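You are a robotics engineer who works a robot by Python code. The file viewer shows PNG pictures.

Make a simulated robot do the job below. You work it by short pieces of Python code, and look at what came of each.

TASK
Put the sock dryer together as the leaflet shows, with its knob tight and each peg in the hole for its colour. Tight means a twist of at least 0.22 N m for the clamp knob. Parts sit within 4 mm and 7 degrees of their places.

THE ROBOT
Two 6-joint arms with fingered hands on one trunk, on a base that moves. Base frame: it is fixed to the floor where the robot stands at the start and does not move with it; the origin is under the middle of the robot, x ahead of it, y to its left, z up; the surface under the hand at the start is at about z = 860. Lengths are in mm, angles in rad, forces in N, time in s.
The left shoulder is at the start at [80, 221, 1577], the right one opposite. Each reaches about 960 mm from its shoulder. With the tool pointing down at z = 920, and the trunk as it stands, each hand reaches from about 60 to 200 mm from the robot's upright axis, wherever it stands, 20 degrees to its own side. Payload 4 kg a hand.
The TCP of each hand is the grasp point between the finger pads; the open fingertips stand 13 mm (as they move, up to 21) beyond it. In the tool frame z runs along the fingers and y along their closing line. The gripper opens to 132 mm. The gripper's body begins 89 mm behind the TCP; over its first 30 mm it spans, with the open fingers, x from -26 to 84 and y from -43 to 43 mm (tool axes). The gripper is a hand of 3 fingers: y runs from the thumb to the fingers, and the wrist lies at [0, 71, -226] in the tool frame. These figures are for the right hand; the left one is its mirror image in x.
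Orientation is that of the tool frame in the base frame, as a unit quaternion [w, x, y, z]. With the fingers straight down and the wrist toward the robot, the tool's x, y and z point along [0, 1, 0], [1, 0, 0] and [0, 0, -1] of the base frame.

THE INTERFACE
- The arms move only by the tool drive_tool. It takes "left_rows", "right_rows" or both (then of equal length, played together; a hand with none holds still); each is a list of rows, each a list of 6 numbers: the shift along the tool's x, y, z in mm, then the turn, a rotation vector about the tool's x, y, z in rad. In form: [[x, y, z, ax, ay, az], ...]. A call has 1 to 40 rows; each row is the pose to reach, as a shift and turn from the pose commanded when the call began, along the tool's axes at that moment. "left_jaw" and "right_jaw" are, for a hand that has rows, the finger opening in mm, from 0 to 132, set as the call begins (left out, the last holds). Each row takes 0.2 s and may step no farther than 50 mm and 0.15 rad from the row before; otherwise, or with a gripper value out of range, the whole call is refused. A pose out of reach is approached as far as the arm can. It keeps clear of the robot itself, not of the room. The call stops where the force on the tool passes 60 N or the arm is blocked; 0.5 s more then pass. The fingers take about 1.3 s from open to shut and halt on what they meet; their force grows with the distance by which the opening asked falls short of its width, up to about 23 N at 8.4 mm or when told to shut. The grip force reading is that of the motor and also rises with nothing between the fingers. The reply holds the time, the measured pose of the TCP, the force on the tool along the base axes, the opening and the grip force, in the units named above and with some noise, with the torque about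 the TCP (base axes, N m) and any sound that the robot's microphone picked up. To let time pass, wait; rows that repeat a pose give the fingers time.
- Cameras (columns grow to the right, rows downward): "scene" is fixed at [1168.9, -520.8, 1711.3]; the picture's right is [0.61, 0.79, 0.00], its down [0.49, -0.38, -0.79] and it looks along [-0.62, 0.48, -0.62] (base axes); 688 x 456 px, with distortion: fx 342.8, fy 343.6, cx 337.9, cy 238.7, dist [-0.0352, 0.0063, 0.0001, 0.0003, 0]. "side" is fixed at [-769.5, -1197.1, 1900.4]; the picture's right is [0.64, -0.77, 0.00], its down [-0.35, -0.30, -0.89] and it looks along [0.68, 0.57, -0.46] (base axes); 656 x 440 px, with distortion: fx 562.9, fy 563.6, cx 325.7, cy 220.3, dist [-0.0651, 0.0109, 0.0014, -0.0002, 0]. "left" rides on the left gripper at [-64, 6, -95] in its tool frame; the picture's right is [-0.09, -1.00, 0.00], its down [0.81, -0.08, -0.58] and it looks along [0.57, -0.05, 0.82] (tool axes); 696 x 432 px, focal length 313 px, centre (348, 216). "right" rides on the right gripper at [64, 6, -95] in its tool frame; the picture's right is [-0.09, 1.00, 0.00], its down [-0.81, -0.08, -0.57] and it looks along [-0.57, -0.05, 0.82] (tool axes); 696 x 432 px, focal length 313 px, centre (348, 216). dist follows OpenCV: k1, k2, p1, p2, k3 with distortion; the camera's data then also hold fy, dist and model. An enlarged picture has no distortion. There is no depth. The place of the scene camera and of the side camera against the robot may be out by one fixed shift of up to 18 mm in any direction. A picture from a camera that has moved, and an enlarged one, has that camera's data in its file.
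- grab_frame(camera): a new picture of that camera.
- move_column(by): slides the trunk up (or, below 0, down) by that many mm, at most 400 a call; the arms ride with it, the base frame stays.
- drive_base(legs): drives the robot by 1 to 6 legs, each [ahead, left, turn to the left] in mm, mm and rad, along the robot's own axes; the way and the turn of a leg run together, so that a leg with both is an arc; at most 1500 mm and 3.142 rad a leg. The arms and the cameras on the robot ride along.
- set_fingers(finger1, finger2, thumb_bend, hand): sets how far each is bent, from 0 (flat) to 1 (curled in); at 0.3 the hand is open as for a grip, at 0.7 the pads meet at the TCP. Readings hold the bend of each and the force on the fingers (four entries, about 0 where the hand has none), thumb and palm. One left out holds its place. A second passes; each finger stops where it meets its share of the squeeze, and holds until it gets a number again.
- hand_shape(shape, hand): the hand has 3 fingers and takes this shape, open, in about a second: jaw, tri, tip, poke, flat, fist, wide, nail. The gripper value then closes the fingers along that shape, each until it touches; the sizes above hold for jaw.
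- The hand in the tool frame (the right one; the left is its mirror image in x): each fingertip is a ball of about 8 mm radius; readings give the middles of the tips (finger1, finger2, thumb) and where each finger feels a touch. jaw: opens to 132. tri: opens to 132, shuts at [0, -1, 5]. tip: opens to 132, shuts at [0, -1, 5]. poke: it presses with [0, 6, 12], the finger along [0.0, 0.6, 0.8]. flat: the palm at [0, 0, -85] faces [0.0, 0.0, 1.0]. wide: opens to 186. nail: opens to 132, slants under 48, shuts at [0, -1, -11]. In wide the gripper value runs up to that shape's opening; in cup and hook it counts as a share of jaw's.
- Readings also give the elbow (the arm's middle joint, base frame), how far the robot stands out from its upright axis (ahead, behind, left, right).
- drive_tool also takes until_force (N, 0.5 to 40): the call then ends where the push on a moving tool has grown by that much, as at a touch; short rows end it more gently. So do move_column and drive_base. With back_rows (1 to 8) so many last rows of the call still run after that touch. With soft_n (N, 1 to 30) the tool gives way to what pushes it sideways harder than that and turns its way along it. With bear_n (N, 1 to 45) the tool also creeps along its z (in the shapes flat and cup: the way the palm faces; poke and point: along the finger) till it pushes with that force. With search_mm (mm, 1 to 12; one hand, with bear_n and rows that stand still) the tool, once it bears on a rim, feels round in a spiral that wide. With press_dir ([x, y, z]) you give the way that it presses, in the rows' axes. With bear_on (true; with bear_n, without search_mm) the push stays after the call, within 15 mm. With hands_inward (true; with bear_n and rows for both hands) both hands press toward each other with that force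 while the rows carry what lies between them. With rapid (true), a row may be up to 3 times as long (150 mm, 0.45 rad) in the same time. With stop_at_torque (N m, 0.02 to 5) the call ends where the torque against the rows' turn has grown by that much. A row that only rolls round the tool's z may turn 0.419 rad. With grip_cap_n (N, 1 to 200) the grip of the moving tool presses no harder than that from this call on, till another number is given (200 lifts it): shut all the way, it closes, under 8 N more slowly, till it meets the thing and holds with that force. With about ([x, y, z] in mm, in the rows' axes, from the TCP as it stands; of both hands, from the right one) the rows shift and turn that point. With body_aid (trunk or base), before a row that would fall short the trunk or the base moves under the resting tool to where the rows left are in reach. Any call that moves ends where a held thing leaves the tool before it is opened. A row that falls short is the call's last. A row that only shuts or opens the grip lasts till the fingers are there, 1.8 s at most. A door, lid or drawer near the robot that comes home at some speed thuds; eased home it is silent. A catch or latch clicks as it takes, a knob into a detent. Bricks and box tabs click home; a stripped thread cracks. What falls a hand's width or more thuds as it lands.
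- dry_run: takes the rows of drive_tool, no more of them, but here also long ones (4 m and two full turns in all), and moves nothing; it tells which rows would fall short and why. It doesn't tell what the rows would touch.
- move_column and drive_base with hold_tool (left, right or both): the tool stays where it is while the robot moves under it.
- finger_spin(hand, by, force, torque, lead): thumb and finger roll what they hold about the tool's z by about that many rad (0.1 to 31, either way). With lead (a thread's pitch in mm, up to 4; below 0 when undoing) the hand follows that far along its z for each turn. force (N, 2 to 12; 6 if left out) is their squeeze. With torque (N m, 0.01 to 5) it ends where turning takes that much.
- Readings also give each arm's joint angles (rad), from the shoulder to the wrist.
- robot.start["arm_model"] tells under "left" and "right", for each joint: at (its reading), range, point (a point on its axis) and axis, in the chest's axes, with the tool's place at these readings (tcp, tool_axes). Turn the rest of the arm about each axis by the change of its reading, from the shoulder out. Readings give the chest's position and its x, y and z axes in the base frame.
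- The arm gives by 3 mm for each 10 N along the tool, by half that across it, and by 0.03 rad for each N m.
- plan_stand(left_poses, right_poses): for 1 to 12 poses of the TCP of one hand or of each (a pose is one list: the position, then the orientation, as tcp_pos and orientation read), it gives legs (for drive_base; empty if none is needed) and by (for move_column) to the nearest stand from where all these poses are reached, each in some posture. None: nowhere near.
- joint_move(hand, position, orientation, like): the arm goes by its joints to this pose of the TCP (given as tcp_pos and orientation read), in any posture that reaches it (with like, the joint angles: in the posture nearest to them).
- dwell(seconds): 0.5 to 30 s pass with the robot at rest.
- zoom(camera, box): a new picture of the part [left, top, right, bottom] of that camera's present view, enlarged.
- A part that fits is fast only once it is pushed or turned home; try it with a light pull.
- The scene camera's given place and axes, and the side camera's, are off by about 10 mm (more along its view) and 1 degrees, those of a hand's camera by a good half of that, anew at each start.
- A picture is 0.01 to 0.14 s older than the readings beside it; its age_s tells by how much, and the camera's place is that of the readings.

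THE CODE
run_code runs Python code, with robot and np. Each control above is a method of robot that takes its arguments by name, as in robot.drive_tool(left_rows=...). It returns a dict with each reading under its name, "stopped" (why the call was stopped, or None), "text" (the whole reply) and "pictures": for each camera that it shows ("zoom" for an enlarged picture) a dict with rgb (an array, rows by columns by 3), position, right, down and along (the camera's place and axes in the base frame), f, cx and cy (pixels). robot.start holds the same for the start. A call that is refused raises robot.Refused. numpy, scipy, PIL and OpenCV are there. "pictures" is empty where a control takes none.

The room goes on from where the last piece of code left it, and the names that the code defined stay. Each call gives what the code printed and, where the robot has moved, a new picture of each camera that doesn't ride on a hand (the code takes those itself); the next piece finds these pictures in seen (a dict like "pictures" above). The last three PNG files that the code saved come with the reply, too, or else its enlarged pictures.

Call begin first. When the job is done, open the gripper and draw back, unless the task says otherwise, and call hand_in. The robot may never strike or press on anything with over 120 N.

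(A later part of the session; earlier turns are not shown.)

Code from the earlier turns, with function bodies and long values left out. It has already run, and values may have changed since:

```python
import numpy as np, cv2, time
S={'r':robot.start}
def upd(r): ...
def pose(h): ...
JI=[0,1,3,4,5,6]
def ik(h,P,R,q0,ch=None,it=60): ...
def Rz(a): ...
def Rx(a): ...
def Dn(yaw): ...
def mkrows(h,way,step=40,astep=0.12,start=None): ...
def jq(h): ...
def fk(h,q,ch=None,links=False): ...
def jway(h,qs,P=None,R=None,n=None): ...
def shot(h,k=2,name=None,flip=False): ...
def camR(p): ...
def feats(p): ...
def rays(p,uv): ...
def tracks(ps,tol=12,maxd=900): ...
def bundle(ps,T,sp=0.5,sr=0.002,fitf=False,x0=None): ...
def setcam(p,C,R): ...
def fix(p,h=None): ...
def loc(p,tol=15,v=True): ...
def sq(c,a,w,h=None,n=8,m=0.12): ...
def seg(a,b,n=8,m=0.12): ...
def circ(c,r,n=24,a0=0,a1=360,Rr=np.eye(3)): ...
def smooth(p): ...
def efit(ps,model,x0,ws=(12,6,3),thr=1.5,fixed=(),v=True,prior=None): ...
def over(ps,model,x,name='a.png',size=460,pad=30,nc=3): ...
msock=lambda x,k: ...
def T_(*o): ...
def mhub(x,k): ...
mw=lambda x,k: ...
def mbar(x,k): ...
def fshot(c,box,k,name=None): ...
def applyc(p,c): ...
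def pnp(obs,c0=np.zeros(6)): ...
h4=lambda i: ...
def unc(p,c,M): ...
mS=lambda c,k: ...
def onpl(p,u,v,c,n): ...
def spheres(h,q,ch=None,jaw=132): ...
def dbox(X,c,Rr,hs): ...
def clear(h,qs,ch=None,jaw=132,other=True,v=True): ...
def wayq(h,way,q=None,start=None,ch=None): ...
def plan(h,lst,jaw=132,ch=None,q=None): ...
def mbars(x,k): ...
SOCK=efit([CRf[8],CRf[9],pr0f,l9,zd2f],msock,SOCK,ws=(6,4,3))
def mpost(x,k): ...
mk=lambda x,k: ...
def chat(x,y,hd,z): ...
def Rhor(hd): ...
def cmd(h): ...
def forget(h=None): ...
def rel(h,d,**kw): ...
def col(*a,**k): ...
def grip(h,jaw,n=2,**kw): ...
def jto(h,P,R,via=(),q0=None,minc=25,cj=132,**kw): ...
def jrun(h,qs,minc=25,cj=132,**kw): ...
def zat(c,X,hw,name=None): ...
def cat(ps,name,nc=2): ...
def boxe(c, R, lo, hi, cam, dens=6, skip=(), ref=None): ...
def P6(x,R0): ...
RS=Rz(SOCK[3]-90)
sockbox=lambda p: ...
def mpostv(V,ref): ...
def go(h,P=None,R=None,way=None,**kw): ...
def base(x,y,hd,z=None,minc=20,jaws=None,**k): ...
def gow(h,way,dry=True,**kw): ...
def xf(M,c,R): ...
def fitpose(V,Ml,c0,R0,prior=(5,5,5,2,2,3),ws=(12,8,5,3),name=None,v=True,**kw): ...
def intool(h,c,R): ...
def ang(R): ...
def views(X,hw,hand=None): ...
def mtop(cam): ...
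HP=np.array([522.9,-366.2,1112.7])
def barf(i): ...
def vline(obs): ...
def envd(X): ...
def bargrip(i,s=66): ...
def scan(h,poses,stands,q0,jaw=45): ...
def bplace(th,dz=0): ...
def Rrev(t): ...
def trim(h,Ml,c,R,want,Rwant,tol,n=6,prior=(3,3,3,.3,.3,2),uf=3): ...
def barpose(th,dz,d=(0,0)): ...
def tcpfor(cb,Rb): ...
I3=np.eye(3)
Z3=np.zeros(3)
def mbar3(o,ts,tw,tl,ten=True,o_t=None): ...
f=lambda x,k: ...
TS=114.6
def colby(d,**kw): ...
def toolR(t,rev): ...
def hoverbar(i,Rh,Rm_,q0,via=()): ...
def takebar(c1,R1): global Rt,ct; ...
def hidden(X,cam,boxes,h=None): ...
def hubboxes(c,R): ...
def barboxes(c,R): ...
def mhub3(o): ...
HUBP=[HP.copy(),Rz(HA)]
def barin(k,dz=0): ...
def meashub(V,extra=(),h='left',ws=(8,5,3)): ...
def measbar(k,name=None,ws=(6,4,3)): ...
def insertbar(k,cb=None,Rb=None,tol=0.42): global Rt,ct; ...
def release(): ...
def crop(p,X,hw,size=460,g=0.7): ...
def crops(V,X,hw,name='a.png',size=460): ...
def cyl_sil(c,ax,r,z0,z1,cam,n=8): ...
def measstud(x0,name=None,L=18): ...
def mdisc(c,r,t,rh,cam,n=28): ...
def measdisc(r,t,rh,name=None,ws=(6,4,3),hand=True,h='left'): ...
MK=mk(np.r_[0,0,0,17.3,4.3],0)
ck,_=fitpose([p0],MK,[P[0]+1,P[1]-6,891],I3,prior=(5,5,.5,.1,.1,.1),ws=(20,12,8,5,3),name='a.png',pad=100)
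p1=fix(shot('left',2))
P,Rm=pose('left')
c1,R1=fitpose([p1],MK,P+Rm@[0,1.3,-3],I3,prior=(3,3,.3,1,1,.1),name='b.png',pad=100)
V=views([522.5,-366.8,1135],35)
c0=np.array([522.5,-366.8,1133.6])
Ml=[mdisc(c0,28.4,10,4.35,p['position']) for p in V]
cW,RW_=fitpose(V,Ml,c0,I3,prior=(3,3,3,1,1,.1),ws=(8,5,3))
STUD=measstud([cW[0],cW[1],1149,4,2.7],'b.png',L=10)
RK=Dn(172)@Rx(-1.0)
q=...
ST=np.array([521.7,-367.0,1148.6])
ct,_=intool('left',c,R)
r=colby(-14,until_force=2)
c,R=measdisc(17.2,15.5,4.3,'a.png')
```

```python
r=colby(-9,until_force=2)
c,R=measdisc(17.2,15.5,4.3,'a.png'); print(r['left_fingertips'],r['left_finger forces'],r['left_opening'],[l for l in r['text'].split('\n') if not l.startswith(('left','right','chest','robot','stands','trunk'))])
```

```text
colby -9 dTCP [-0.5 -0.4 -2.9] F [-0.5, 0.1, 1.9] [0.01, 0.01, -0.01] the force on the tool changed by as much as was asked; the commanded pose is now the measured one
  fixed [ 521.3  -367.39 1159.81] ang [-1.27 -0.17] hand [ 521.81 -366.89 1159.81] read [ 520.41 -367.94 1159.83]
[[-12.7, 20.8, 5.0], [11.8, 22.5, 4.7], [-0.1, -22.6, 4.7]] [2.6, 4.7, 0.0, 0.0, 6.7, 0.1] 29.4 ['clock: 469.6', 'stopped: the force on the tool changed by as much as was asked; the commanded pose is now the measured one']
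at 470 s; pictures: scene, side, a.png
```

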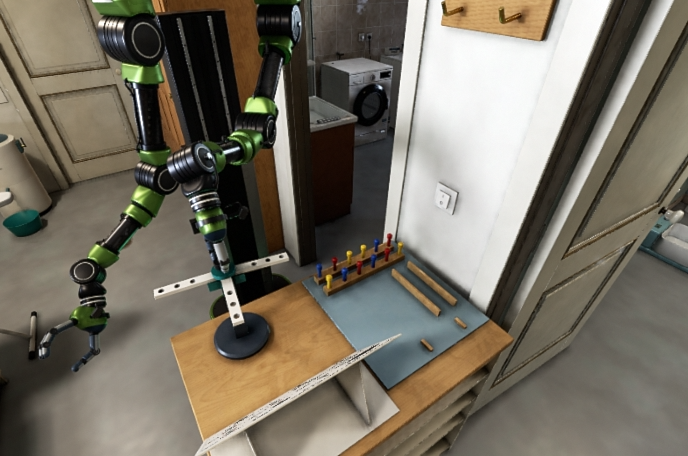

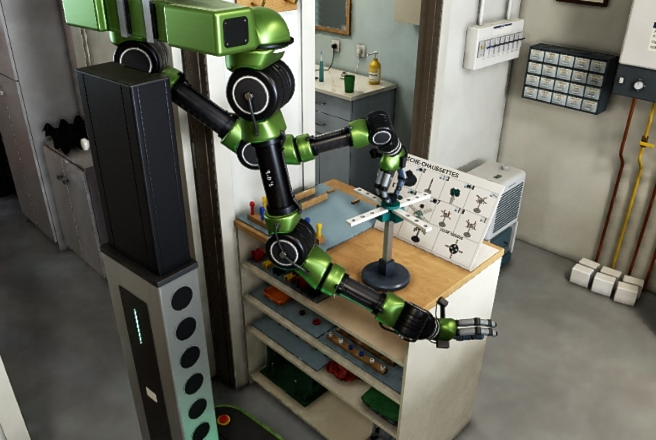

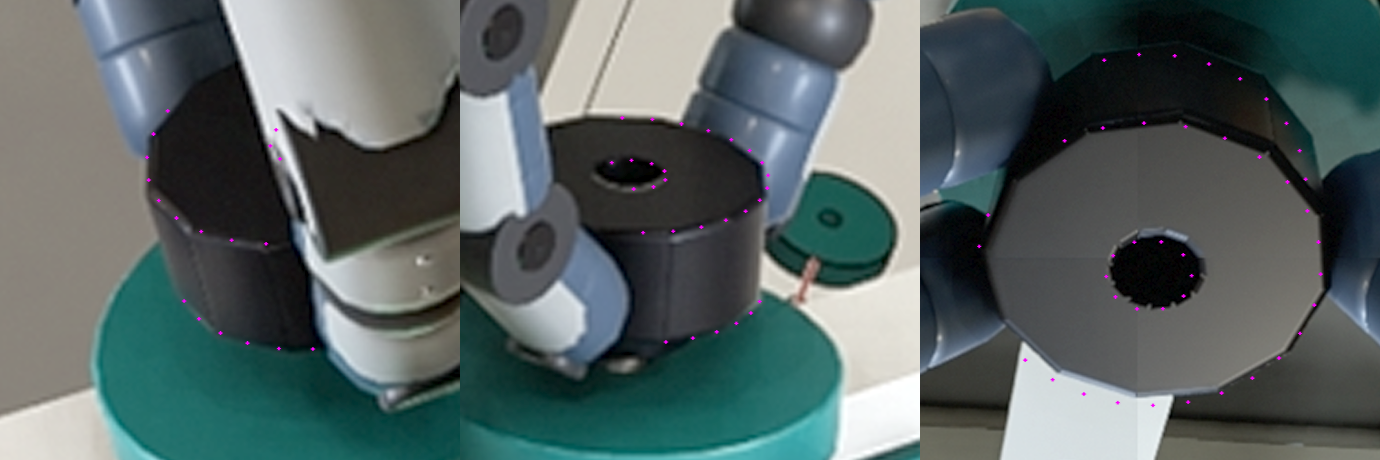

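```python
def sounds(r): return [l for l in r['text'].split('\n') if not l.startswith(('left_','right_','chest','robot x','stands','trunk','clock','left joints','right joints'))]
def arc(K,ck_,y0,y1,z1=None,n=None):
    n=n or max(2,int(abs(y1-y0)/6.5)+1); way=[]
    for i in range(1,n+1):
        R=Dn(y0+(y1-y0)*i/n)@Rx(-1.0); P=K-R@ck_
        if z1 is not None: P[2]=z1
        way.append((P,R))
    return way
def yawnow(h='left'):
    R=pose(h)[1]; return np.degrees(np.arctan2(R[1,1],R[0,1]))%360
P,Rm=pose('left'); K=P+Rm@ct; print(K,yawnow())
r=go('left',way=arc(K,ct,172,150,P[2]),bear_n=2,stop_at_torque=0.1,astep=0.14); print(sounds(r))
KC=np.array([522.3,-367.0,1157.]); ck_=np.array([0.3,1.8,-3.])
def knobtop(name=None):
    global ct
    P,Rm=pose('left'); ct=Rm.T@(KC-P)
    return measdisc(17.2,15.5,4.3,name,ws=(8,5,3),hand=False)
def stroke(y0=218,y1=150,jaw=24,tq=0.1,z=1154,bear=None):
    grip('left',46,2) if False else upd(robot.drive_tool(left_rows=[[0]*6]*2,left_jaw=46))
    go('left',way=arc(KC,ck_,yawnow(),y0,z),astep=0.14,v=False,hold=1)
    r=upd(robot.drive_tool(left_rows=[[0]*6]*3,left_jaw=jaw)); s='grip %.1f %s F%s'%(r['left_opening'],r['left_finger forces'][:5],r['left_wrist_force'])
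    kw=dict(bear_n=bear) if bear else {}
    r=go('left',way=arc(KC,ck_,y0,y1,z-0.2),astep=0.14,stop_at_torque=tq,v=False,touch=True,**kw)
    print(s,'-> yaw %.0f'%yawnow(),'z',pose('left')[0][2],'F',r['left_wrist_force'],'T',r['left_ft_torque'],r['left_opening'],sounds(r)); return r
for i in range(3):
    r=stroke(bear=2); c,R=knobtop('a.png'); KC[2]=c[2]
    if r['stopped']: break
```

```text
[ 520.41 -367.94 1159.83] 172.13388831828897
left P [ 524.8 -365.  1155.2] z [-0.016, 0.004, -1.0] y [-0.866, 0.5, 0.016] F [0.6, 0.6, 0.6] T [0.01, 0.02, 0.0] open 29.4 gf 9.1 stop None
[]
grip 29.5 [6.1, 6.1, 0.0, 0.0, 11.9] F[0.6, 0.1, -0.6] -> yaw 150 z 1153.7 F [0.6, 1.8, 3.0] T [-0.01, -0.03, 0.07] 29.4 []
  fixed [ 521.65 -367.01 1159.61] ang [0.14 0.09] read [ 522.3 -367.  1157. ]
grip 30.7 [5.8, 6.2, 0.0, 0.0, 11.8] F[0.3, -0.4, 0.3] -> yaw 150 z 1153.7 F [1.0, -0.2, 0.8] T [-0.03, -0.03, 0.04] 29.3 []
  fixed [ 521.57 -367.33 1159.38] ang [-0.11  0.09] read [ 522.3  -367.   1159.61]
grip 31.3 [9.0, 10.0, 0.0, 0.0, 18.5] F[-0.2, 0.1, -0.3] -> yaw 150 z 1153.4 F [0.6, -0.3, 2.2] T [0.06, 0.05, 0.08] 30.9 []
  fixed [ 520.78 -366.02 1159.15] ang [-0.14 -0.32] read [ 522.3  -367.   1159.38]
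at 497 s; pictures: scene, side, a.png
```

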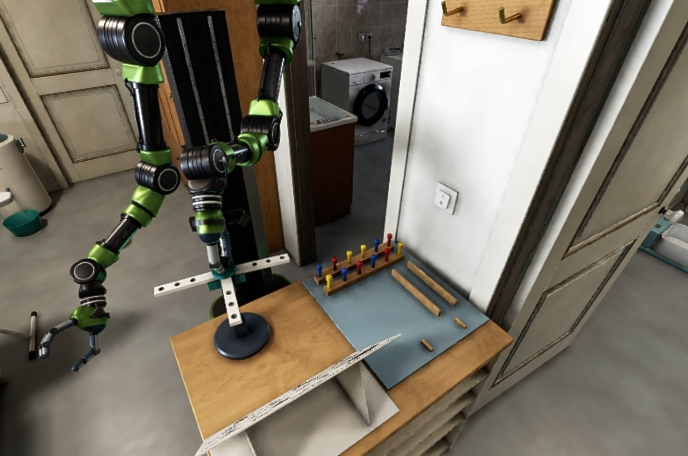

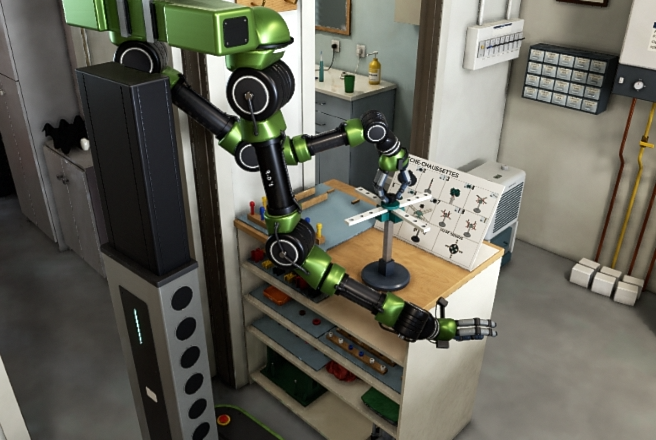

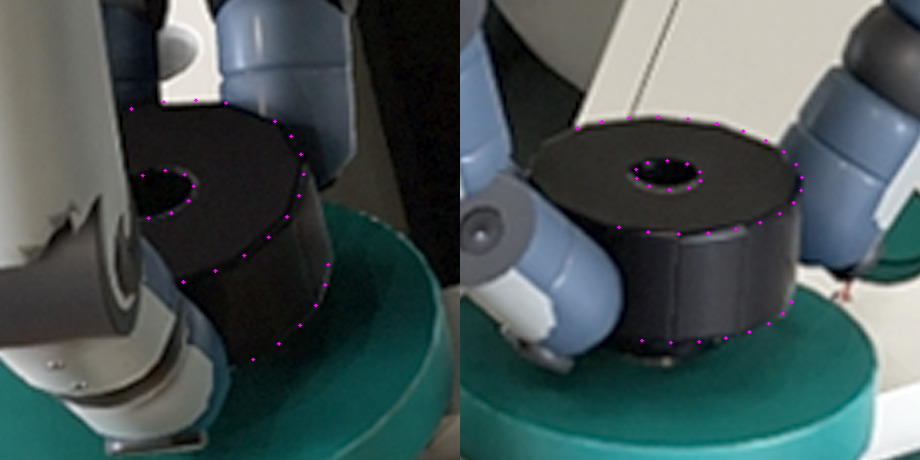

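```python
def meassock(name=None):
    V=views(SOCK[:3]-[0,0,15],40); Ml=[]
    for p in V:
        M=boxe(Z3,I3,[-18,-18,-46],[18,18,0],RS.T@(p['position']-SOCK[:3]),3,skip=[(2,0)])
        Ml.append(M[~hidden(xf(M,SOCK[:3],RS)[:,:3],p['position'],[(SOCK[:3],RS,[-10.5,-10.5,0],[10.5,10.5,150])],'right')])
    c,R=fitpose(V,Ml,SOCK[:3],RS,prior=(4,4,.5,.2,.2,4),ws=(10,6,4,3),v=False,name=name); print('  socket',c,ang(R)); return c,R
meassock()
for i in range(9):
    r=stroke(tq=0.14,bear=1.5); c,R=knobtop('a.png'); KC[2]=c[2]
    if r['stopped'] or abs(r['left_ft_torque'][2])>0.13: break
meassock('b.png');
```

```text
socket [ 523.51 -366.69  930.66] [ -0.19  -0.03 -13.34]
grip 30.2 [4.2, 5.7, 0.0, 0.0, 10.3] F[-0.1, 0.4, -0.3] -> yaw 150 z 1153.9 F [0.8, -0.1, 0.4] T [-0.01, 0.01, 0.03] 30.6 []
  fixed [ 519.28 -368.11 1158.85] ang [ 0.66 -0.49] read [ 522.3  -367.   1159.15]
grip 31.4 [9.5, 9.2, 0.0, 0.1, 18.2] F[0.0, 0.0, -0.1] -> yaw 150 z 1152.2 F [0.8, 0.8, 1.7] T [0.02, -0.01, 0.03] 31.1 []
  fixed [ 520.37 -366.68 1158.73] ang [-0.1  -0.14] read [ 522.3  -367.   1158.85]
grip 29.4 [7.6, 7.4, 0.0, 0.0, 14.8] F[-0.3, 0.0, 0.3] -> yaw 150 z 1151.3 F [0.1, -0.8, 0.7] T [0.0, 0.01, 0.06] 29.4 []
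  fixed [ 520.73 -366.73 1158.81] ang [-0.32  0.23] read [ 522.3  -367.   1158.73]
grip 30.8 [8.5, 9.7, 0.0, 0.1, 17.3] F[0.0, 0.1, -0.7] -> yaw 150 z 1153.9 F [1.2, -0.5, 1.6] T [0.04, 0.04, 0.02] 30.8 []
  fixed [ 519.87 -366.56 1158.48] ang [-0.46 -1.09] read [ 522.3  -367.   1158.81]
grip 31.0 [9.4, 9.8, 0.0, 0.0, 18.6] F[0.6, 0.7, 0.1] -> yaw 150 z 1153.6 F [-0.3, -0.2, 1.3] T [0.0, 0.04, 0.05] 30.4 []
  fixed [ 521.25 -366.15 1158.11] ang [-0.09 -0.39] read [ 522.3  -367.   1158.48]
grip 31.6 [10.1, 9.3, 0.1, 0.0, 19.3] F[-0.3, -0.2, -0.9] -> yaw 150 z 1153.0 F [0.0, -1.3, 0.4] T [0.02, 0.03, 0.03] 31.6 []
  fixed [ 521.35 -366.22 1157.99] ang [-0.55 -0.55] read [ 522.3  -367.   1158.11]
grip 29.6 [7.2, 7.1, 0.0, 0.1, 13.9] F[0.1, 0.4, -0.4] -> yaw 150 z 1153.1 F [0.4, 0.1, 2.4] T [0.03, -0.01, 0.05] 29.4 []
  fixed [ 521.53 -367.55 1157.56] ang [0.18 0.37] read [ 522.3  -367.   1157.99]
grip 29.2 [7.3, 7.6, 0.1, 0.1, 14.4] F[0.4, -0.7, -0.2] -> yaw 150 z 1153.6 F [0.1, 0.3, 1.0] T [0.04, 0.03, 0.03] 29.4 []
  fixed [ 521.3  -366.36 1157.34] ang [0.   0.15] read [ 522.3  -367.   1157.56]
grip 30.3 [5.9, 6.5, 0.0, 0.0, 12.0] F[-0.1, -0.4, -0.8] -> yaw 150 z 1153.1 F [0.6, 0.3, 1.7] T [0.01, -0.01, 0.07] 29.4 []
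  fixed [ 522.15 -367.52 1157.13] ang [ 0.34 -0.08] read [ 522.3  -367.   1157.34]
  socket [ 523.53 -366.48  930.63] [ -0.69  -0.06 -13.35]
at 576 s; pictures: scene, side, a.png, b.png
```

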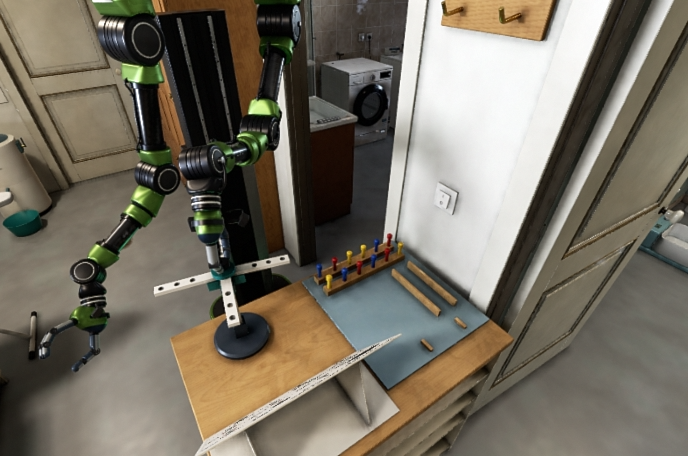

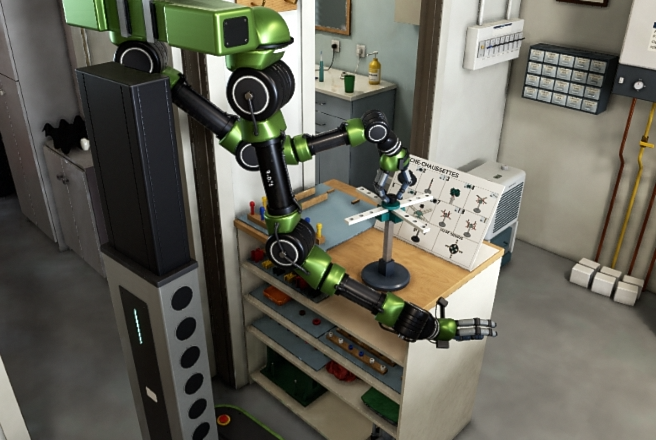

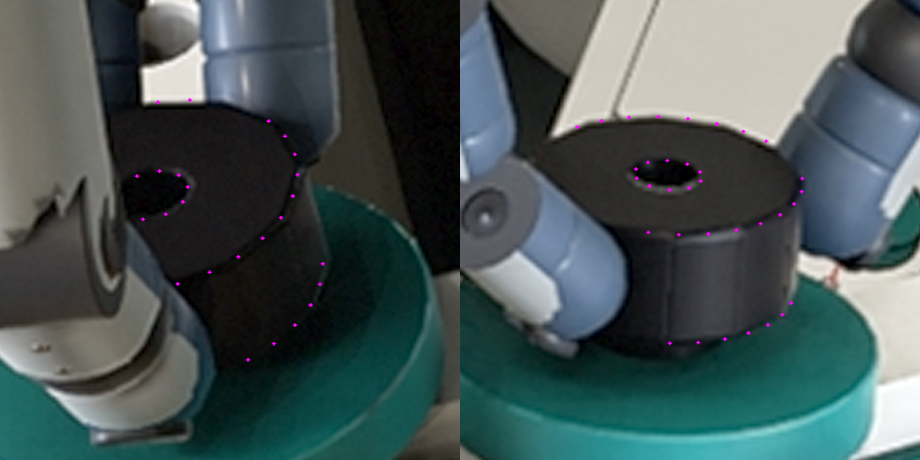

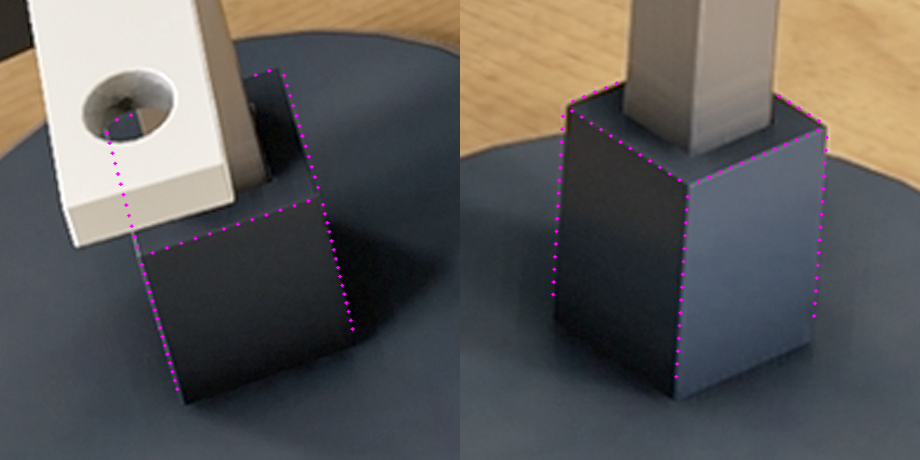

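```python
Rv=Rhor(-14.5); PH=np.array([523.,-367,975])-Rv[:,2]*3
qv,e_,mg=ik('right',PH,Rv,[0.3,-0.2,0,1.3,2.0,-0.86,-0.6]); print(qv,e_,mg,fk('right',qv,None,True)[2][3])
Ppre=PH-Rv[:,2]*45+Rv[:,1]*35
qp,e_,mg=ik('right',Ppre,Rv,qv); print(qp,e_,mg,fk('right',qp,None,True)[2][3])
Ppre2=PH-Rv[:,2]*55+Rv[:,1]*170; R2=Rhor(-35)
qp2,e_,mg=ik('right',Ppre2,R2,qp); print(qp2,e_,mg,fk('right',qp2,None,True)[2][3])
way=jway('right',[qp2],Ppre2,R2)+[(Ppre,Rv),(PH,Rv)]
qs=wayq('right',way)
for q in qs[::3]:
    print(fk('right',q)[0],{k:v for k,v in clear('right',[q],jaw=110,v=False).items() if v[0]<50})
rows,_=mkrows('right',way,45,0.14); print(len(rows),robot.dry_run(right_rows=rows)['text'][:300])
```

```text
[ 0.23 -0.16  0.    1.17  2.16 -0.85 -0.79] 3.410301543178729e-08 0.7032729067261427 [  22.3  -317.52 1195.03]
[ 0.4  -0.27  0.    1.26  2.02 -0.98 -0.72] 1.4189273559765848e-07 0.8383905855473772 [ -12.78 -298.53 1199.52]
[ 0.68 -0.28  0.    1.27  2.09 -0.92 -0.76] 3.6237164068547737e-06 0.7697746607756635 [  -7.58 -280.69 1200.38]
[ 388.49 -751.62  945.67] {}
[ 421.2  -676.64  948.99] {}
[ 434.93 -608.42  958.3 ] {}
[ 433.75 -549.26  968.67] {}
[ 435.16 -485.01  975.  ] {}
[ 467.78 -388.87  975.  ] {'base': (43, 'finger'), 'post': (22, 'finger'), 'dryer': (8, 'cam')}
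18 every row is in reach
right fingertips at the last pose, as now bent (base frame): [[515.0, -406.0, 986.0], [516.0, -406.0, 962.0], [534.0, -331.0, 974.0]]
at 576 s; pictures: scene, side
```

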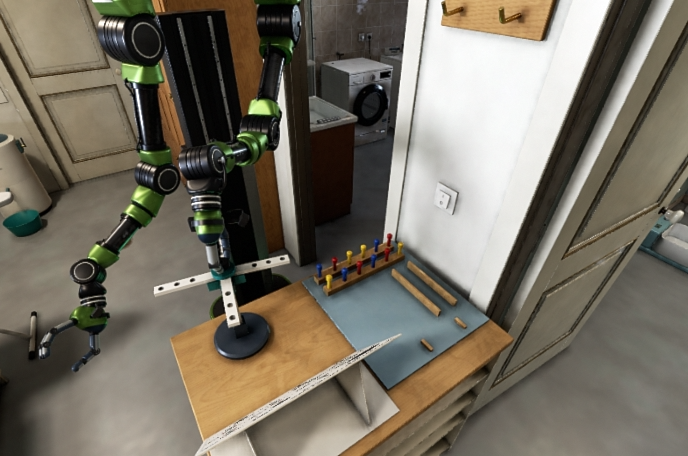

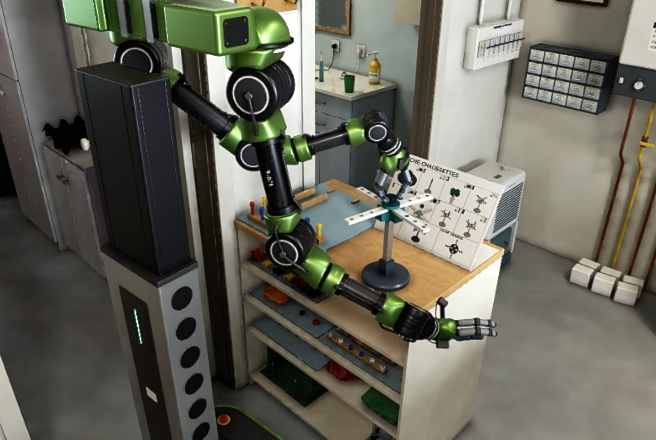

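```python
grip('left',46,2)
grip('right',110,2)
b=clear('right',qs,jaw=110)
gow('right',way[:-1])
r=go('right',PH,Rv,step=10,until_force=2,hold=1)
V=views([523,-367,1020],120); V.append(fix(shot('right',2)))
x0=[523.3,-367,881.5,0,0,-2]; f=mpostv(V[:2],P6(x0,RS))
def fpost(x,k):
    c,R=P6(x,RS); return boxe(c,R,[-9.8,-9.8,52],[9.8,9.8,195],V[k]['position'],5,skip=[(2,1),(2,0)],ref=P6(x0,RS))
xp=efit(V[:2],fpost,x0,ws=(6,4,3),prior=[1,1,.1,1,1,4]); c,R=P6(xp,RS); P,Rm=pose('right'); print('post in tool',Rm.T@(c+R@[0,0,94]-P))
cat(V,'a.png')
```

```text
left P [ 524.  -367.9 1152.9] z [-0.02, 0.002, -1.0] y [-0.868, 0.496, 0.018] F [0.3, 0.4, -0.9] T [-0.02, 0.02, 0.03] open 45.9 gf 0.1 stop None
  tips [[-12.2, 31.3, 4.4], [11.7, 29.7, 5.2], [-0.1, -32.1, 4.3]] [0.1, 0.1, 0.0, 0.0, 0.0, 0.0]
right P [ 375.8 -776.8  946.5] z [0.695, -0.705, -0.139] y [-0.349, -0.501, 0.792] F [-0.2, -0.1, -0.8] T [0.01, 0.0, 0.01] open 111.0 gf 0.2 stop None
  tips [[11.9, 62.5, 6.8], [-12.5, 62.5, 6.9], [-0.3, -63.8, 4.3]] [0.0, 0.1, 0.0, 0.1, 0.0, 0.1]
  clear {'table': (52, 'finger'), 'base': (41, 'finger'), 'post': (16, 'finger'), 'dryer': (0, 'cam'), 'hub': (50, 'cam')}
right P [ 467.2 -388.4  972.2] z [0.968, -0.25, 0.001] y [-0.25, -0.968, -0.003] F [-0.4, -0.3, 0.1] T [-0.06, -0.01, -0.01] open 111.7 gf 0.0 stop None
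right P [ 519.9 -366.   976. ] z [0.969, -0.248, 0.001] y [-0.248, -0.969, -0.002] F [-0.1, -0.9, -0.2] T [0.0, -0.02, -0.01] open 111.7 gf 0.2 stop None
fit [ 523.44 -366.56  881.5     0.08   -0.29   -2.72] n 111 med 0.48 inl 0.86
post in tool [-0.51 -0.1   3.13]
at 585 s; pictures: scene, side, a.png
```

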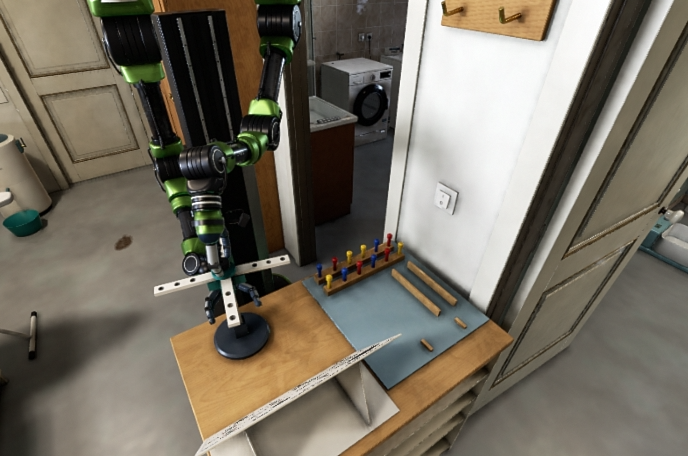

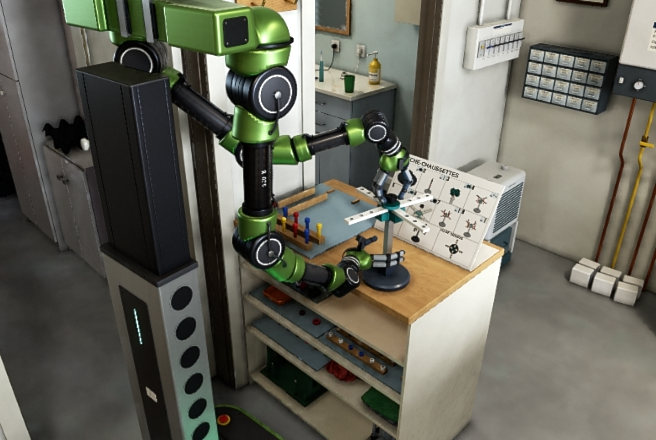

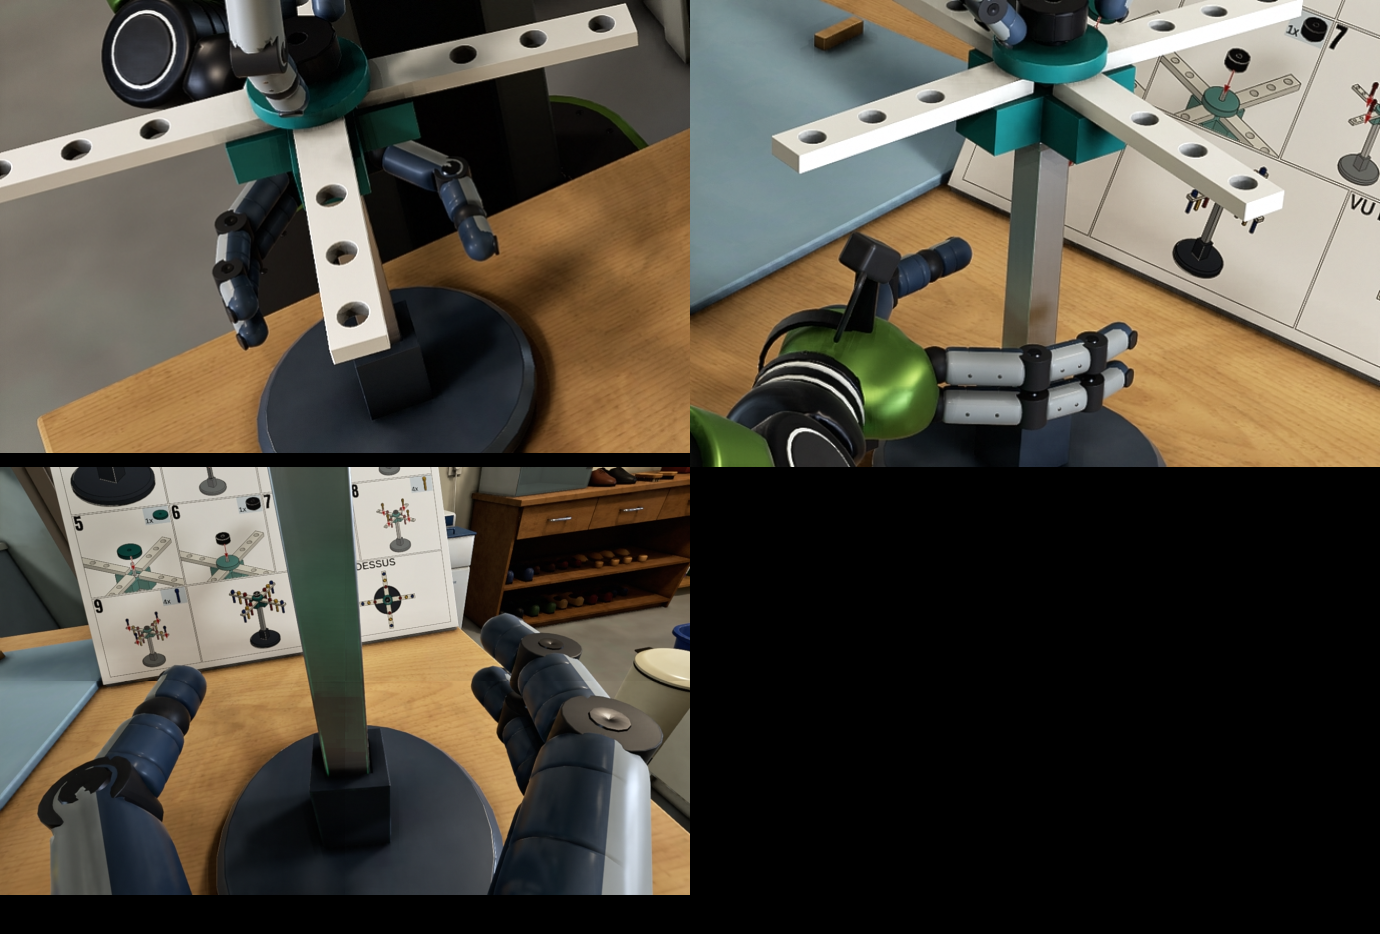

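```python
r=grip('right',0,5); print(r['right_touch'])
CROSS={k:barin(k) for k in (0,90,180,270)}
for k in CROSS:
    Rb=Rz(-16+k+180); CROSS[k]=(np.array([522.3,-367,1122.5])+Rz(-16+k)@[145.7,0,0],Rb)
def meascross(name=None,h='left',ws=(12,8,5,3),extra=()):
    V=views([522.3,-367,1120],135); out=[]
    for k in (0,90,180,270):
        c0,R0=CROSS[k]; Ml=[]
        B=barboxes(c0,R0)[:1]+[(np.array([522.3,-367,1123]),I3,[-26,-26,0],[26,26,36])]+list(extra)
        for p in V:
            M=mbar3(R0.T@(p['position']-c0),TS,12,22,ten=False); M=M[M[:,0]<108]; Ml.append(M[~hidden(xf(M,c0,R0)[:,:3],p['position'],B,h)])
        c,R=fitpose(V,Ml,c0,R0,prior=(8,8,3,2,2,3),ws=ws,v=False); CROSS[k]=(c,R); out.append([xf(M,c,R) for M in Ml])
        d=-R[:,0]; print('  bar',k,'outer hole',c,'yaw %.1f droop %.1f'%((np.degrees(np.arctan2(d[1],d[0]))-k+180)%360-180,-np.degrees(np.arcsin(d[2]))),'tenon',c+R@[TS,0,0])
    if name: over(V,lambda x,j: np.vstack([o[j] for o in out]),None,name,size=690)
meascross(); meascross('b.png')
for i in range(6):
    r=stroke(tq=0.10,z=1153); print('   right',r['right_wrist_force'],r['right_ft_torque']); c,R=knobtop('a.png'); KC[2]=c[2]
    if r['stopped'] or abs(r['left_ft_torque'][2])>0.13: break
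```

```text
right P [ 520.4 -366.3  976.1] z [0.969, -0.248, 0.001] y [-0.248, -0.969, -0.004] F [1.5, 0.1, 0.6] T [0.0, -0.05, -0.02] open 16.0 gf 23.0 stop None
  tips [[12.5, 16.4, 5.4], [-12.3, 16.2, 4.8], [0.4, -14.7, 2.8]] [10.7, 11.2, 0.0, 0.0, 22.3, 0.0]
[[11.4, 11.5, 4.8], [-11.3, 10.5, 4.7], [-0.1, -10.2, 2.6]]
  bar 0 outer hole [ 663.11 -402.55 1122.02] yaw -13.3 droop 1.1 tenon [ 551.6  -376.21 1124.25]
  bar 90 outer hole [ 561.18 -229.1  1125.36] yaw -12.5 droop 0.4 tenon [ 536.32 -340.97 1126.18]
  bar 180 outer hole [ 382.46 -331.33 1115.93] yaw -13.5 droop 2.4 tenon [ 493.79 -358.07 1120.71]
  bar 270 outer hole [ 487.16 -511.28 1118.88] yaw -13.2 droop 2.2 tenon [ 513.34 -399.79 1123.21]
  bar 0 outer hole [ 663.12 -402.61 1122.04] yaw -13.2 droop 1.1 tenon [ 551.58 -376.36 1124.22]
  bar 90 outer hole [ 561.1  -229.07 1125.35] yaw -12.4 droop 0.5 tenon [ 536.58 -341.01 1126.43]
  bar 180 outer hole [ 379.1  -333.79 1118.19] yaw -13.5 droop 2.3 tenon [ 490.45 -360.47 1122.88]
  bar 270 outer hole [ 487.16 -511.28 1118.88] yaw -13.2 droop 2.2 tenon [ 513.33 -399.79 1123.21]
grip 31.7 [9.2, 9.9, 0.1, 0.1, 17.9] F[-0.4, -0.2, -0.3] -> yaw 150 z 1153.2 F [0.6, 0.0, -0.7] T [0.01, 0.03, 0.04] 31.7 []
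   right [1.2, -0.3, 0.7] [-0.04, 0.03, 0.0]
  fixed [ 520.8  -366.28 1157.09] ang [-0.21 -0.32] read [ 522.3  -367.   1157.13]
grip 29.9 [5.8, 4.6, 0.0, 0.0, 10.6] F[0.1, 0.3, -1.6] -> yaw 150 z 1151.4 F [-2.0, -1.4, -0.1] T [-0.03, 0.0, 0.05] 30.8 []
   right [2.2, 2.5, 0.6] [-0.07, 0.0, -0.01]
  fixed [ 522.21 -363.95 1156.54] ang [ 0.   -0.02] read [ 522.3  -367.   1157.09]
grip 30.3 [6.1, 5.4, 0.0, 0.0, 10.5] F[-0.9, -0.5, 0.2] -> yaw 150 z 1153.4 F [-1.4, 0.5, 1.7] T [0.06, 0.01, 0.03] 29.4 []
   right [2.2, -0.6, -0.2] [-0.03, 0.0, -0.01]
  fixed [ 521.51 -366.76 1156.41] ang [-0.03  0.01] read [ 522.3  -367.   1156.54]
grip 30.7 [9.0, 8.8, 0.0, 0.0, 17.3] F[0.0, -0.6, 0.0] -> yaw 150 z 1152.9 F [0.1, 0.1, -0.2] T [0.03, -0.01, 0.07] 29.8 []
   right [1.3, -0.4, 1.0] [-0.02, -0.02, -0.02]
  fixed [ 521.55 -366.73 1156.2 ] ang [-0.12  0.26] read [ 522.3  -367.   1156.41]
grip 30.2 [8.1, 8.0, 0.1, 0.0, 15.5] F[-0.5, 0.0, -0.6] -> yaw 150 z 1153.9 F [-0.4, -0.1, -0.1] T [-0.02, 0.02, 0.02] 29.6 []
   right [1.1, 0.3, 0.1] [0.0, -0.01, -0.03]
  fixed [ 520.51 -366.56 1156.06] ang [ 0.01 -0.21] read [ 522.3 -367.  1156.2]
grip 30.8 [6.5, 5.8, 0.1, 0.0, 11.8] F[-0.3, -0.4, -0.1] -> yaw 150 z 1152.0 F [-0.6, 0.2, 0.0] T [0.02, 0.03, 0.02] 30.4 []
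   right [2.0, 2.1, 0.0] [-0.04, -0.02, -0.05]
  fixed [ 522.36 -365.79 1155.69] ang [0.33 0.85] read [ 522.3  -367.   1156.06]
at 641 s; pictures: scene, side, b.png, a.png
```

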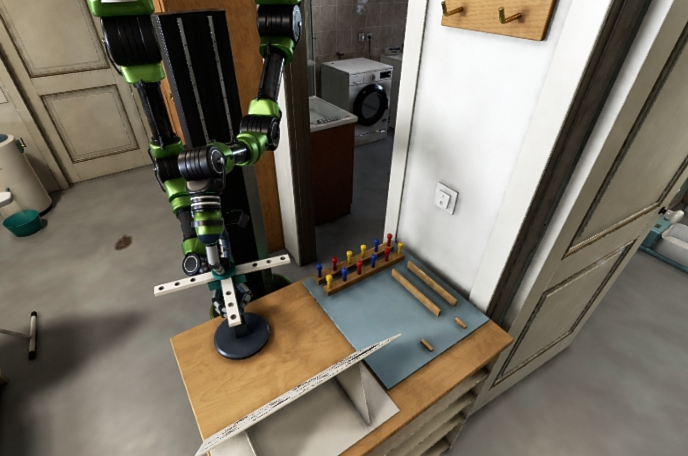

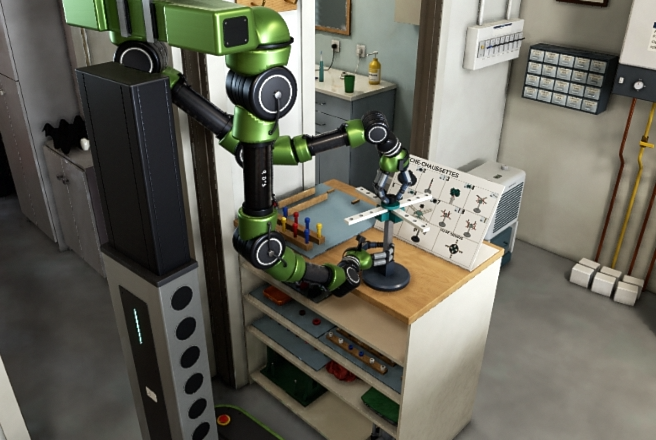

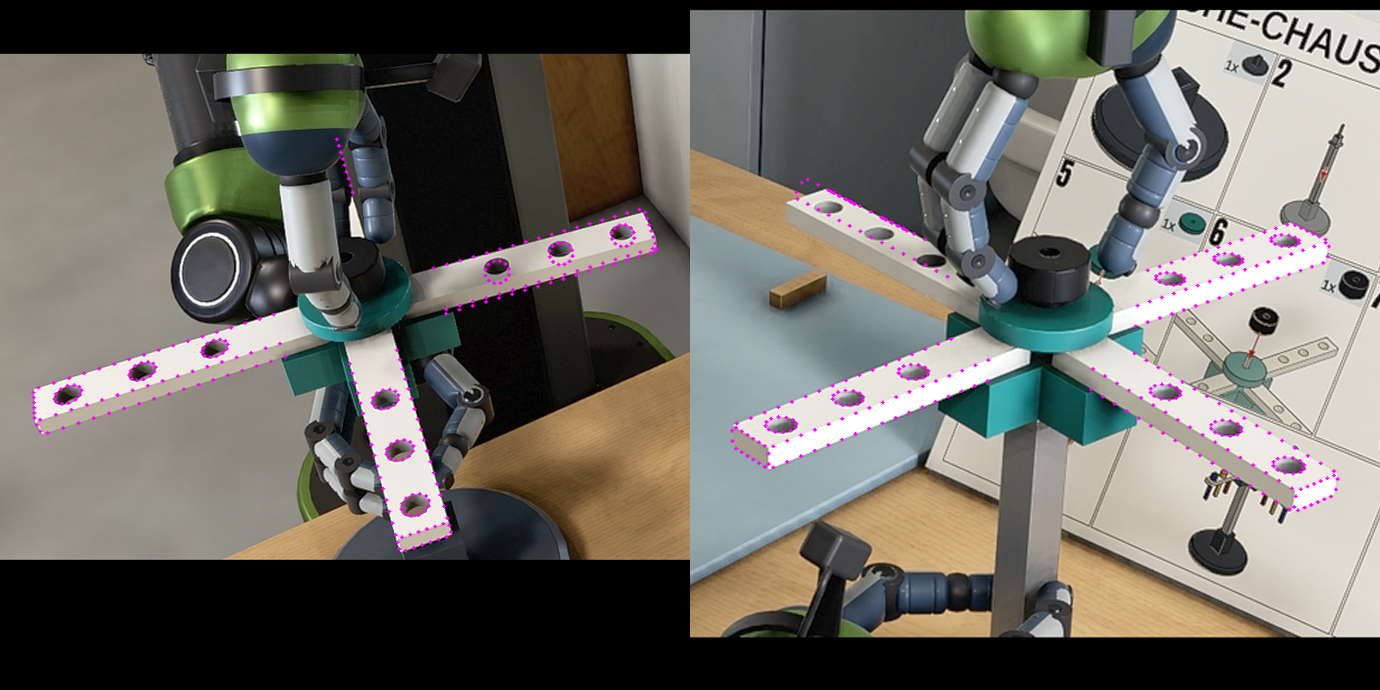

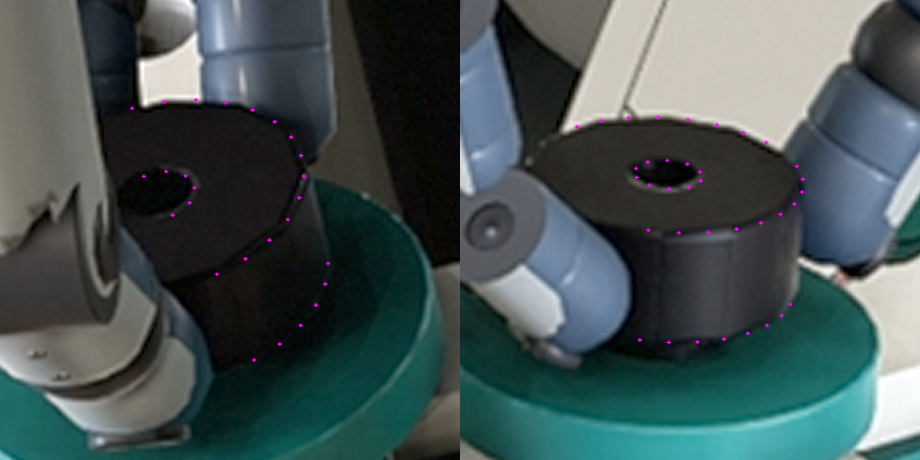

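```python
for i in range(6):
    r=stroke(tq=0.10,z=1152.5,jaw=23); print('   right',r['right_wrist_force'],r['right_ft_torque']); c,R=knobtop('a.png'); KC[2]=c[2]
    if r['stopped'] or abs(r['left_ft_torque'][2])>0.13: break
```

```text
grip 30.6 [6.1, 5.8, 0.0, 0.0, 11.7] F[0.6, -0.7, 0.5] -> yaw 150 z 1151.6 F [-1.3, 0.5, -0.8] T [-0.01, 0.03, 0.06] 30.3 []
   right [1.5, 1.4, 0.3] [-0.05, -0.01, -0.02]
  fixed [ 521.66 -365.35 1155.42] ang [-0.2   0.47] read [ 522.3  -367.   1155.69]
grip 28.9 [6.7, 5.8, 0.1, 0.1, 12.8] F[0.3, 1.2, -0.4] -> yaw 150 z 1151.7 F [0.2, -0.5, -0.2] T [-0.01, 0.04, 0.03] 29.3 []
   right [0.8, 0.7, 0.0] [-0.06, 0.02, -0.01]
  fixed [ 520.53 -365.07 1155.27] ang [-0.59 -0.13] read [ 522.3  -367.   1155.42]
grip 29.7 [9.5, 9.3, 0.0, 0.1, 18.3] F[0.7, -0.1, -0.1] -> yaw 150 z 1152.7 F [-1.2, -0.4, -0.1] T [0.0, 0.03, 0.06] 29.4 []
   right [1.4, -0.1, -0.4] [-0.06, 0.03, -0.07]
  fixed [ 521.43 -366.16 1155.02] ang [-0.18  0.5 ] read [ 522.3  -367.   1155.27]
grip 29.6 [9.0, 9.1, 0.0, 0.0, 17.2] F[-0.2, -0.1, -0.7] -> yaw 177 z 1152.3 F [0.2, -1.5, 0.1] T [-0.02, 0.0, 0.0] 29.7 ['stopped in row 8 (left hand): the torque grew by the amount asked; the commanded pose is now the measured one']
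   right [1.4, 1.8, 0.7] [-0.02, 0.0, -0.03]
  fixed [ 519.99 -365.16 1154.5 ] ang [-1.48 -0.4 ] read [ 522.3  -367.   1155.02]
at 679 s; pictures: scene, side, a.png
```

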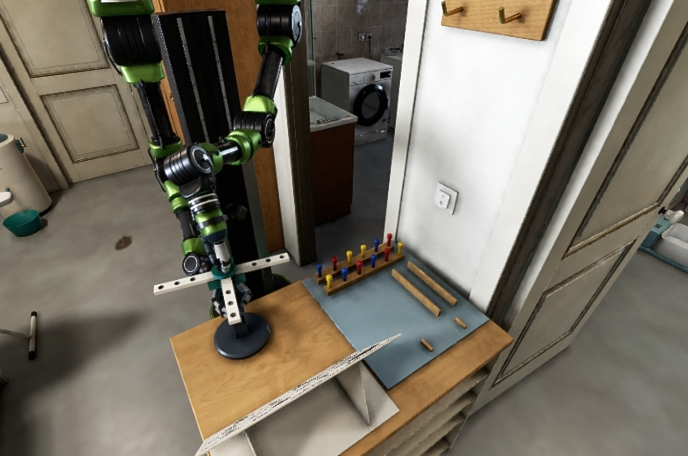

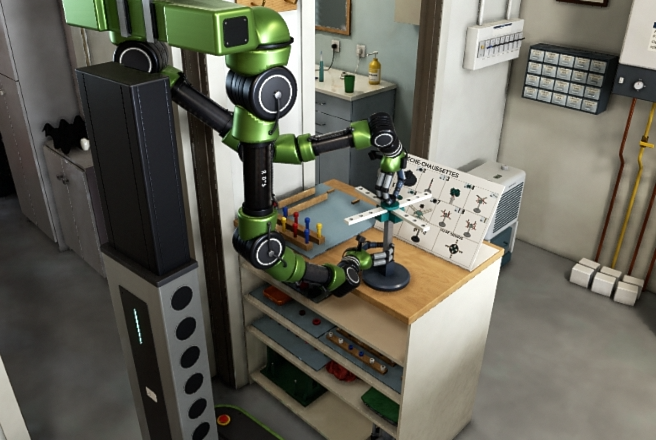

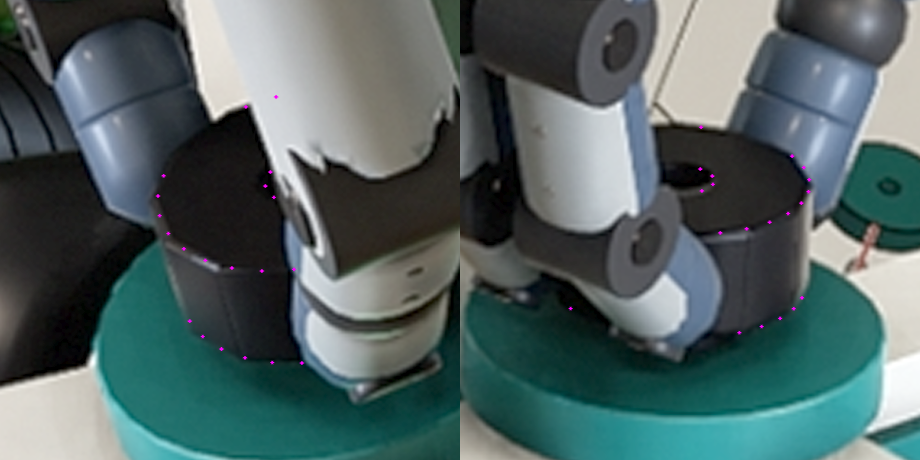

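```python
grip('left',46,2)
go('left',[522,-367,1200],Dn(175)); go('left',[535,-325,1240],Dn(168),hold=1)
pT=loc(fix(shot('left',2,'a.png')))
def meascross(name=None,h='left',ws=(12,8,5,3),pT=None,reset=None,extra=()):
    V=views([522.3,-367,1120],135)+([pT] if pT else []); out=[]
    if reset is not None:
        for k in CROSS: CROSS[k]=(np.array([522.,-366.5,1123.])+Rz(reset+k)@[145.7,0,0],Rz(reset+k+180))
    for k in (0,90,180,270):
        c0,R0=CROSS[k]; Ml=[]
        B=barboxes(c0,R0)[:1]+[(np.array([522.3,-367,1123]),I3,[-26,-26,0],[26,26,36])]+list(extra)
        for p in V:
            M=mbar3(R0.T@(p['position']-c0),TS,12,22,ten=False); M=M[M[:,0]<108]; Ml.append(M[~hidden(xf(M,c0,R0)[:,:3],p['position'],B,h)])
        c,R=fitpose(V,Ml,c0,R0,prior=(5,5,2,1,1,2),ws=ws,v=False); CROSS[k]=(c,R); out.append([xf(M,c,R) for M in Ml])
        d=-R[:,0]; print('  bar',k,'outer hole',c,'yaw %.1f droop %.1f'%((np.degrees(np.arctan2(d[1],d[0]))-k+180)%360-180,-np.degrees(np.arcsin(d[2]))),'tenon',c+R@[TS,0,0])
    if name: over(V,lambda x,j: np.vstack([o[j] for o in out]),None,name,size=690,nc=2)
meascross(pT=pT,reset=-15,ws=(16,12,8,5,3)); meascross('b.png',pT=pT,ws=(5,3))
HUBP[:]=[np.array([522.,-366,1113.]),Rz(-15)]
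V=views(HP,66); meashub(V,[(np.array([522.3,-367,1123]),I3,[-26,-26,0],[26,26,36])],ws=(10,6,4,3)); print(HUBP[0],ang(HUBP[1]))
```

```text
left P [ 523.4 -366.4 1152.3] z [-0.018, -0.001, -1.0] y [-0.999, 0.045, 0.018] F [0.8, 0.3, 0.2] T [-0.02, -0.02, -0.01] open 47.5 gf 0.0 stop None
  tips [[-11.6, 30.2, 5.2], [12.5, 31.1, 5.7], [-0.2, -32.6, 2.5]] [0.0, 0.0, 0.0, 0.0, 0.0, 0.0]
left P [ 522.7 -365.8 1199.6] z [0.003, -0.003, -1.0] y [-0.996, 0.086, -0.003] F [-0.2, 0.4, -0.8] T [-0.01, 0.0, 0.0] open 47.9 gf 0.2 stop None
left P [ 534.6 -327.9 1241.7] z [0.001, -0.002, -1.0] y [-0.979, 0.204, -0.002] F [0.4, 0.9, 0.4] T [0.0, -0.04, 0.03] open 47.9 gf 0.0 stop None
loc n 416 d [ 0.32 -0.6  -0.12 -0.04 -0.15  0.28] med 0.21
  bar 0 outer hole [ 661.65 -405.82 1124.91] yaw -15.3 droop -0.8 tenon [ 551.14 -375.53 1123.37]
  bar 90 outer hole [ 559.66 -226.25 1123.55] yaw -15.0 droop -0.1 tenon [ 529.98 -336.94 1123.33]
  bar 180 outer hole [ 380.   -327.96 1121.33] yaw -15.3 droop 0.7 tenon [ 490.51 -358.29 1122.82]
  bar 270 outer hole [ 481.9  -508.02 1122.75] yaw -15.4 droop 0.1 tenon [ 512.26 -397.52 1122.86]
  bar 0 outer hole [ 661.65 -405.82 1124.92] yaw -15.3 droop -0.8 tenon [ 551.14 -375.52 1123.34]
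  bar 90 outer hole [ 559.66 -226.25 1123.55] yaw -15.0 droop -0.1 tenon [ 529.98 -336.94 1123.32]
  bar 180 outer hole [ 380.01 -327.96 1121.33] yaw -15.3 droop 0.7 tenon [ 490.51 -358.29 1122.83]
  bar 270 outer hole [ 481.9  -508.02 1122.75] yaw -15.4 droop 0.1 tenon [ 512.3  -397.53 1122.86]
[ 520.87 -366.76 1113.48] [ -0.11  -0.67 -15.7 ]
at 682 s; pictures: scene, side, a.png, b.png
```

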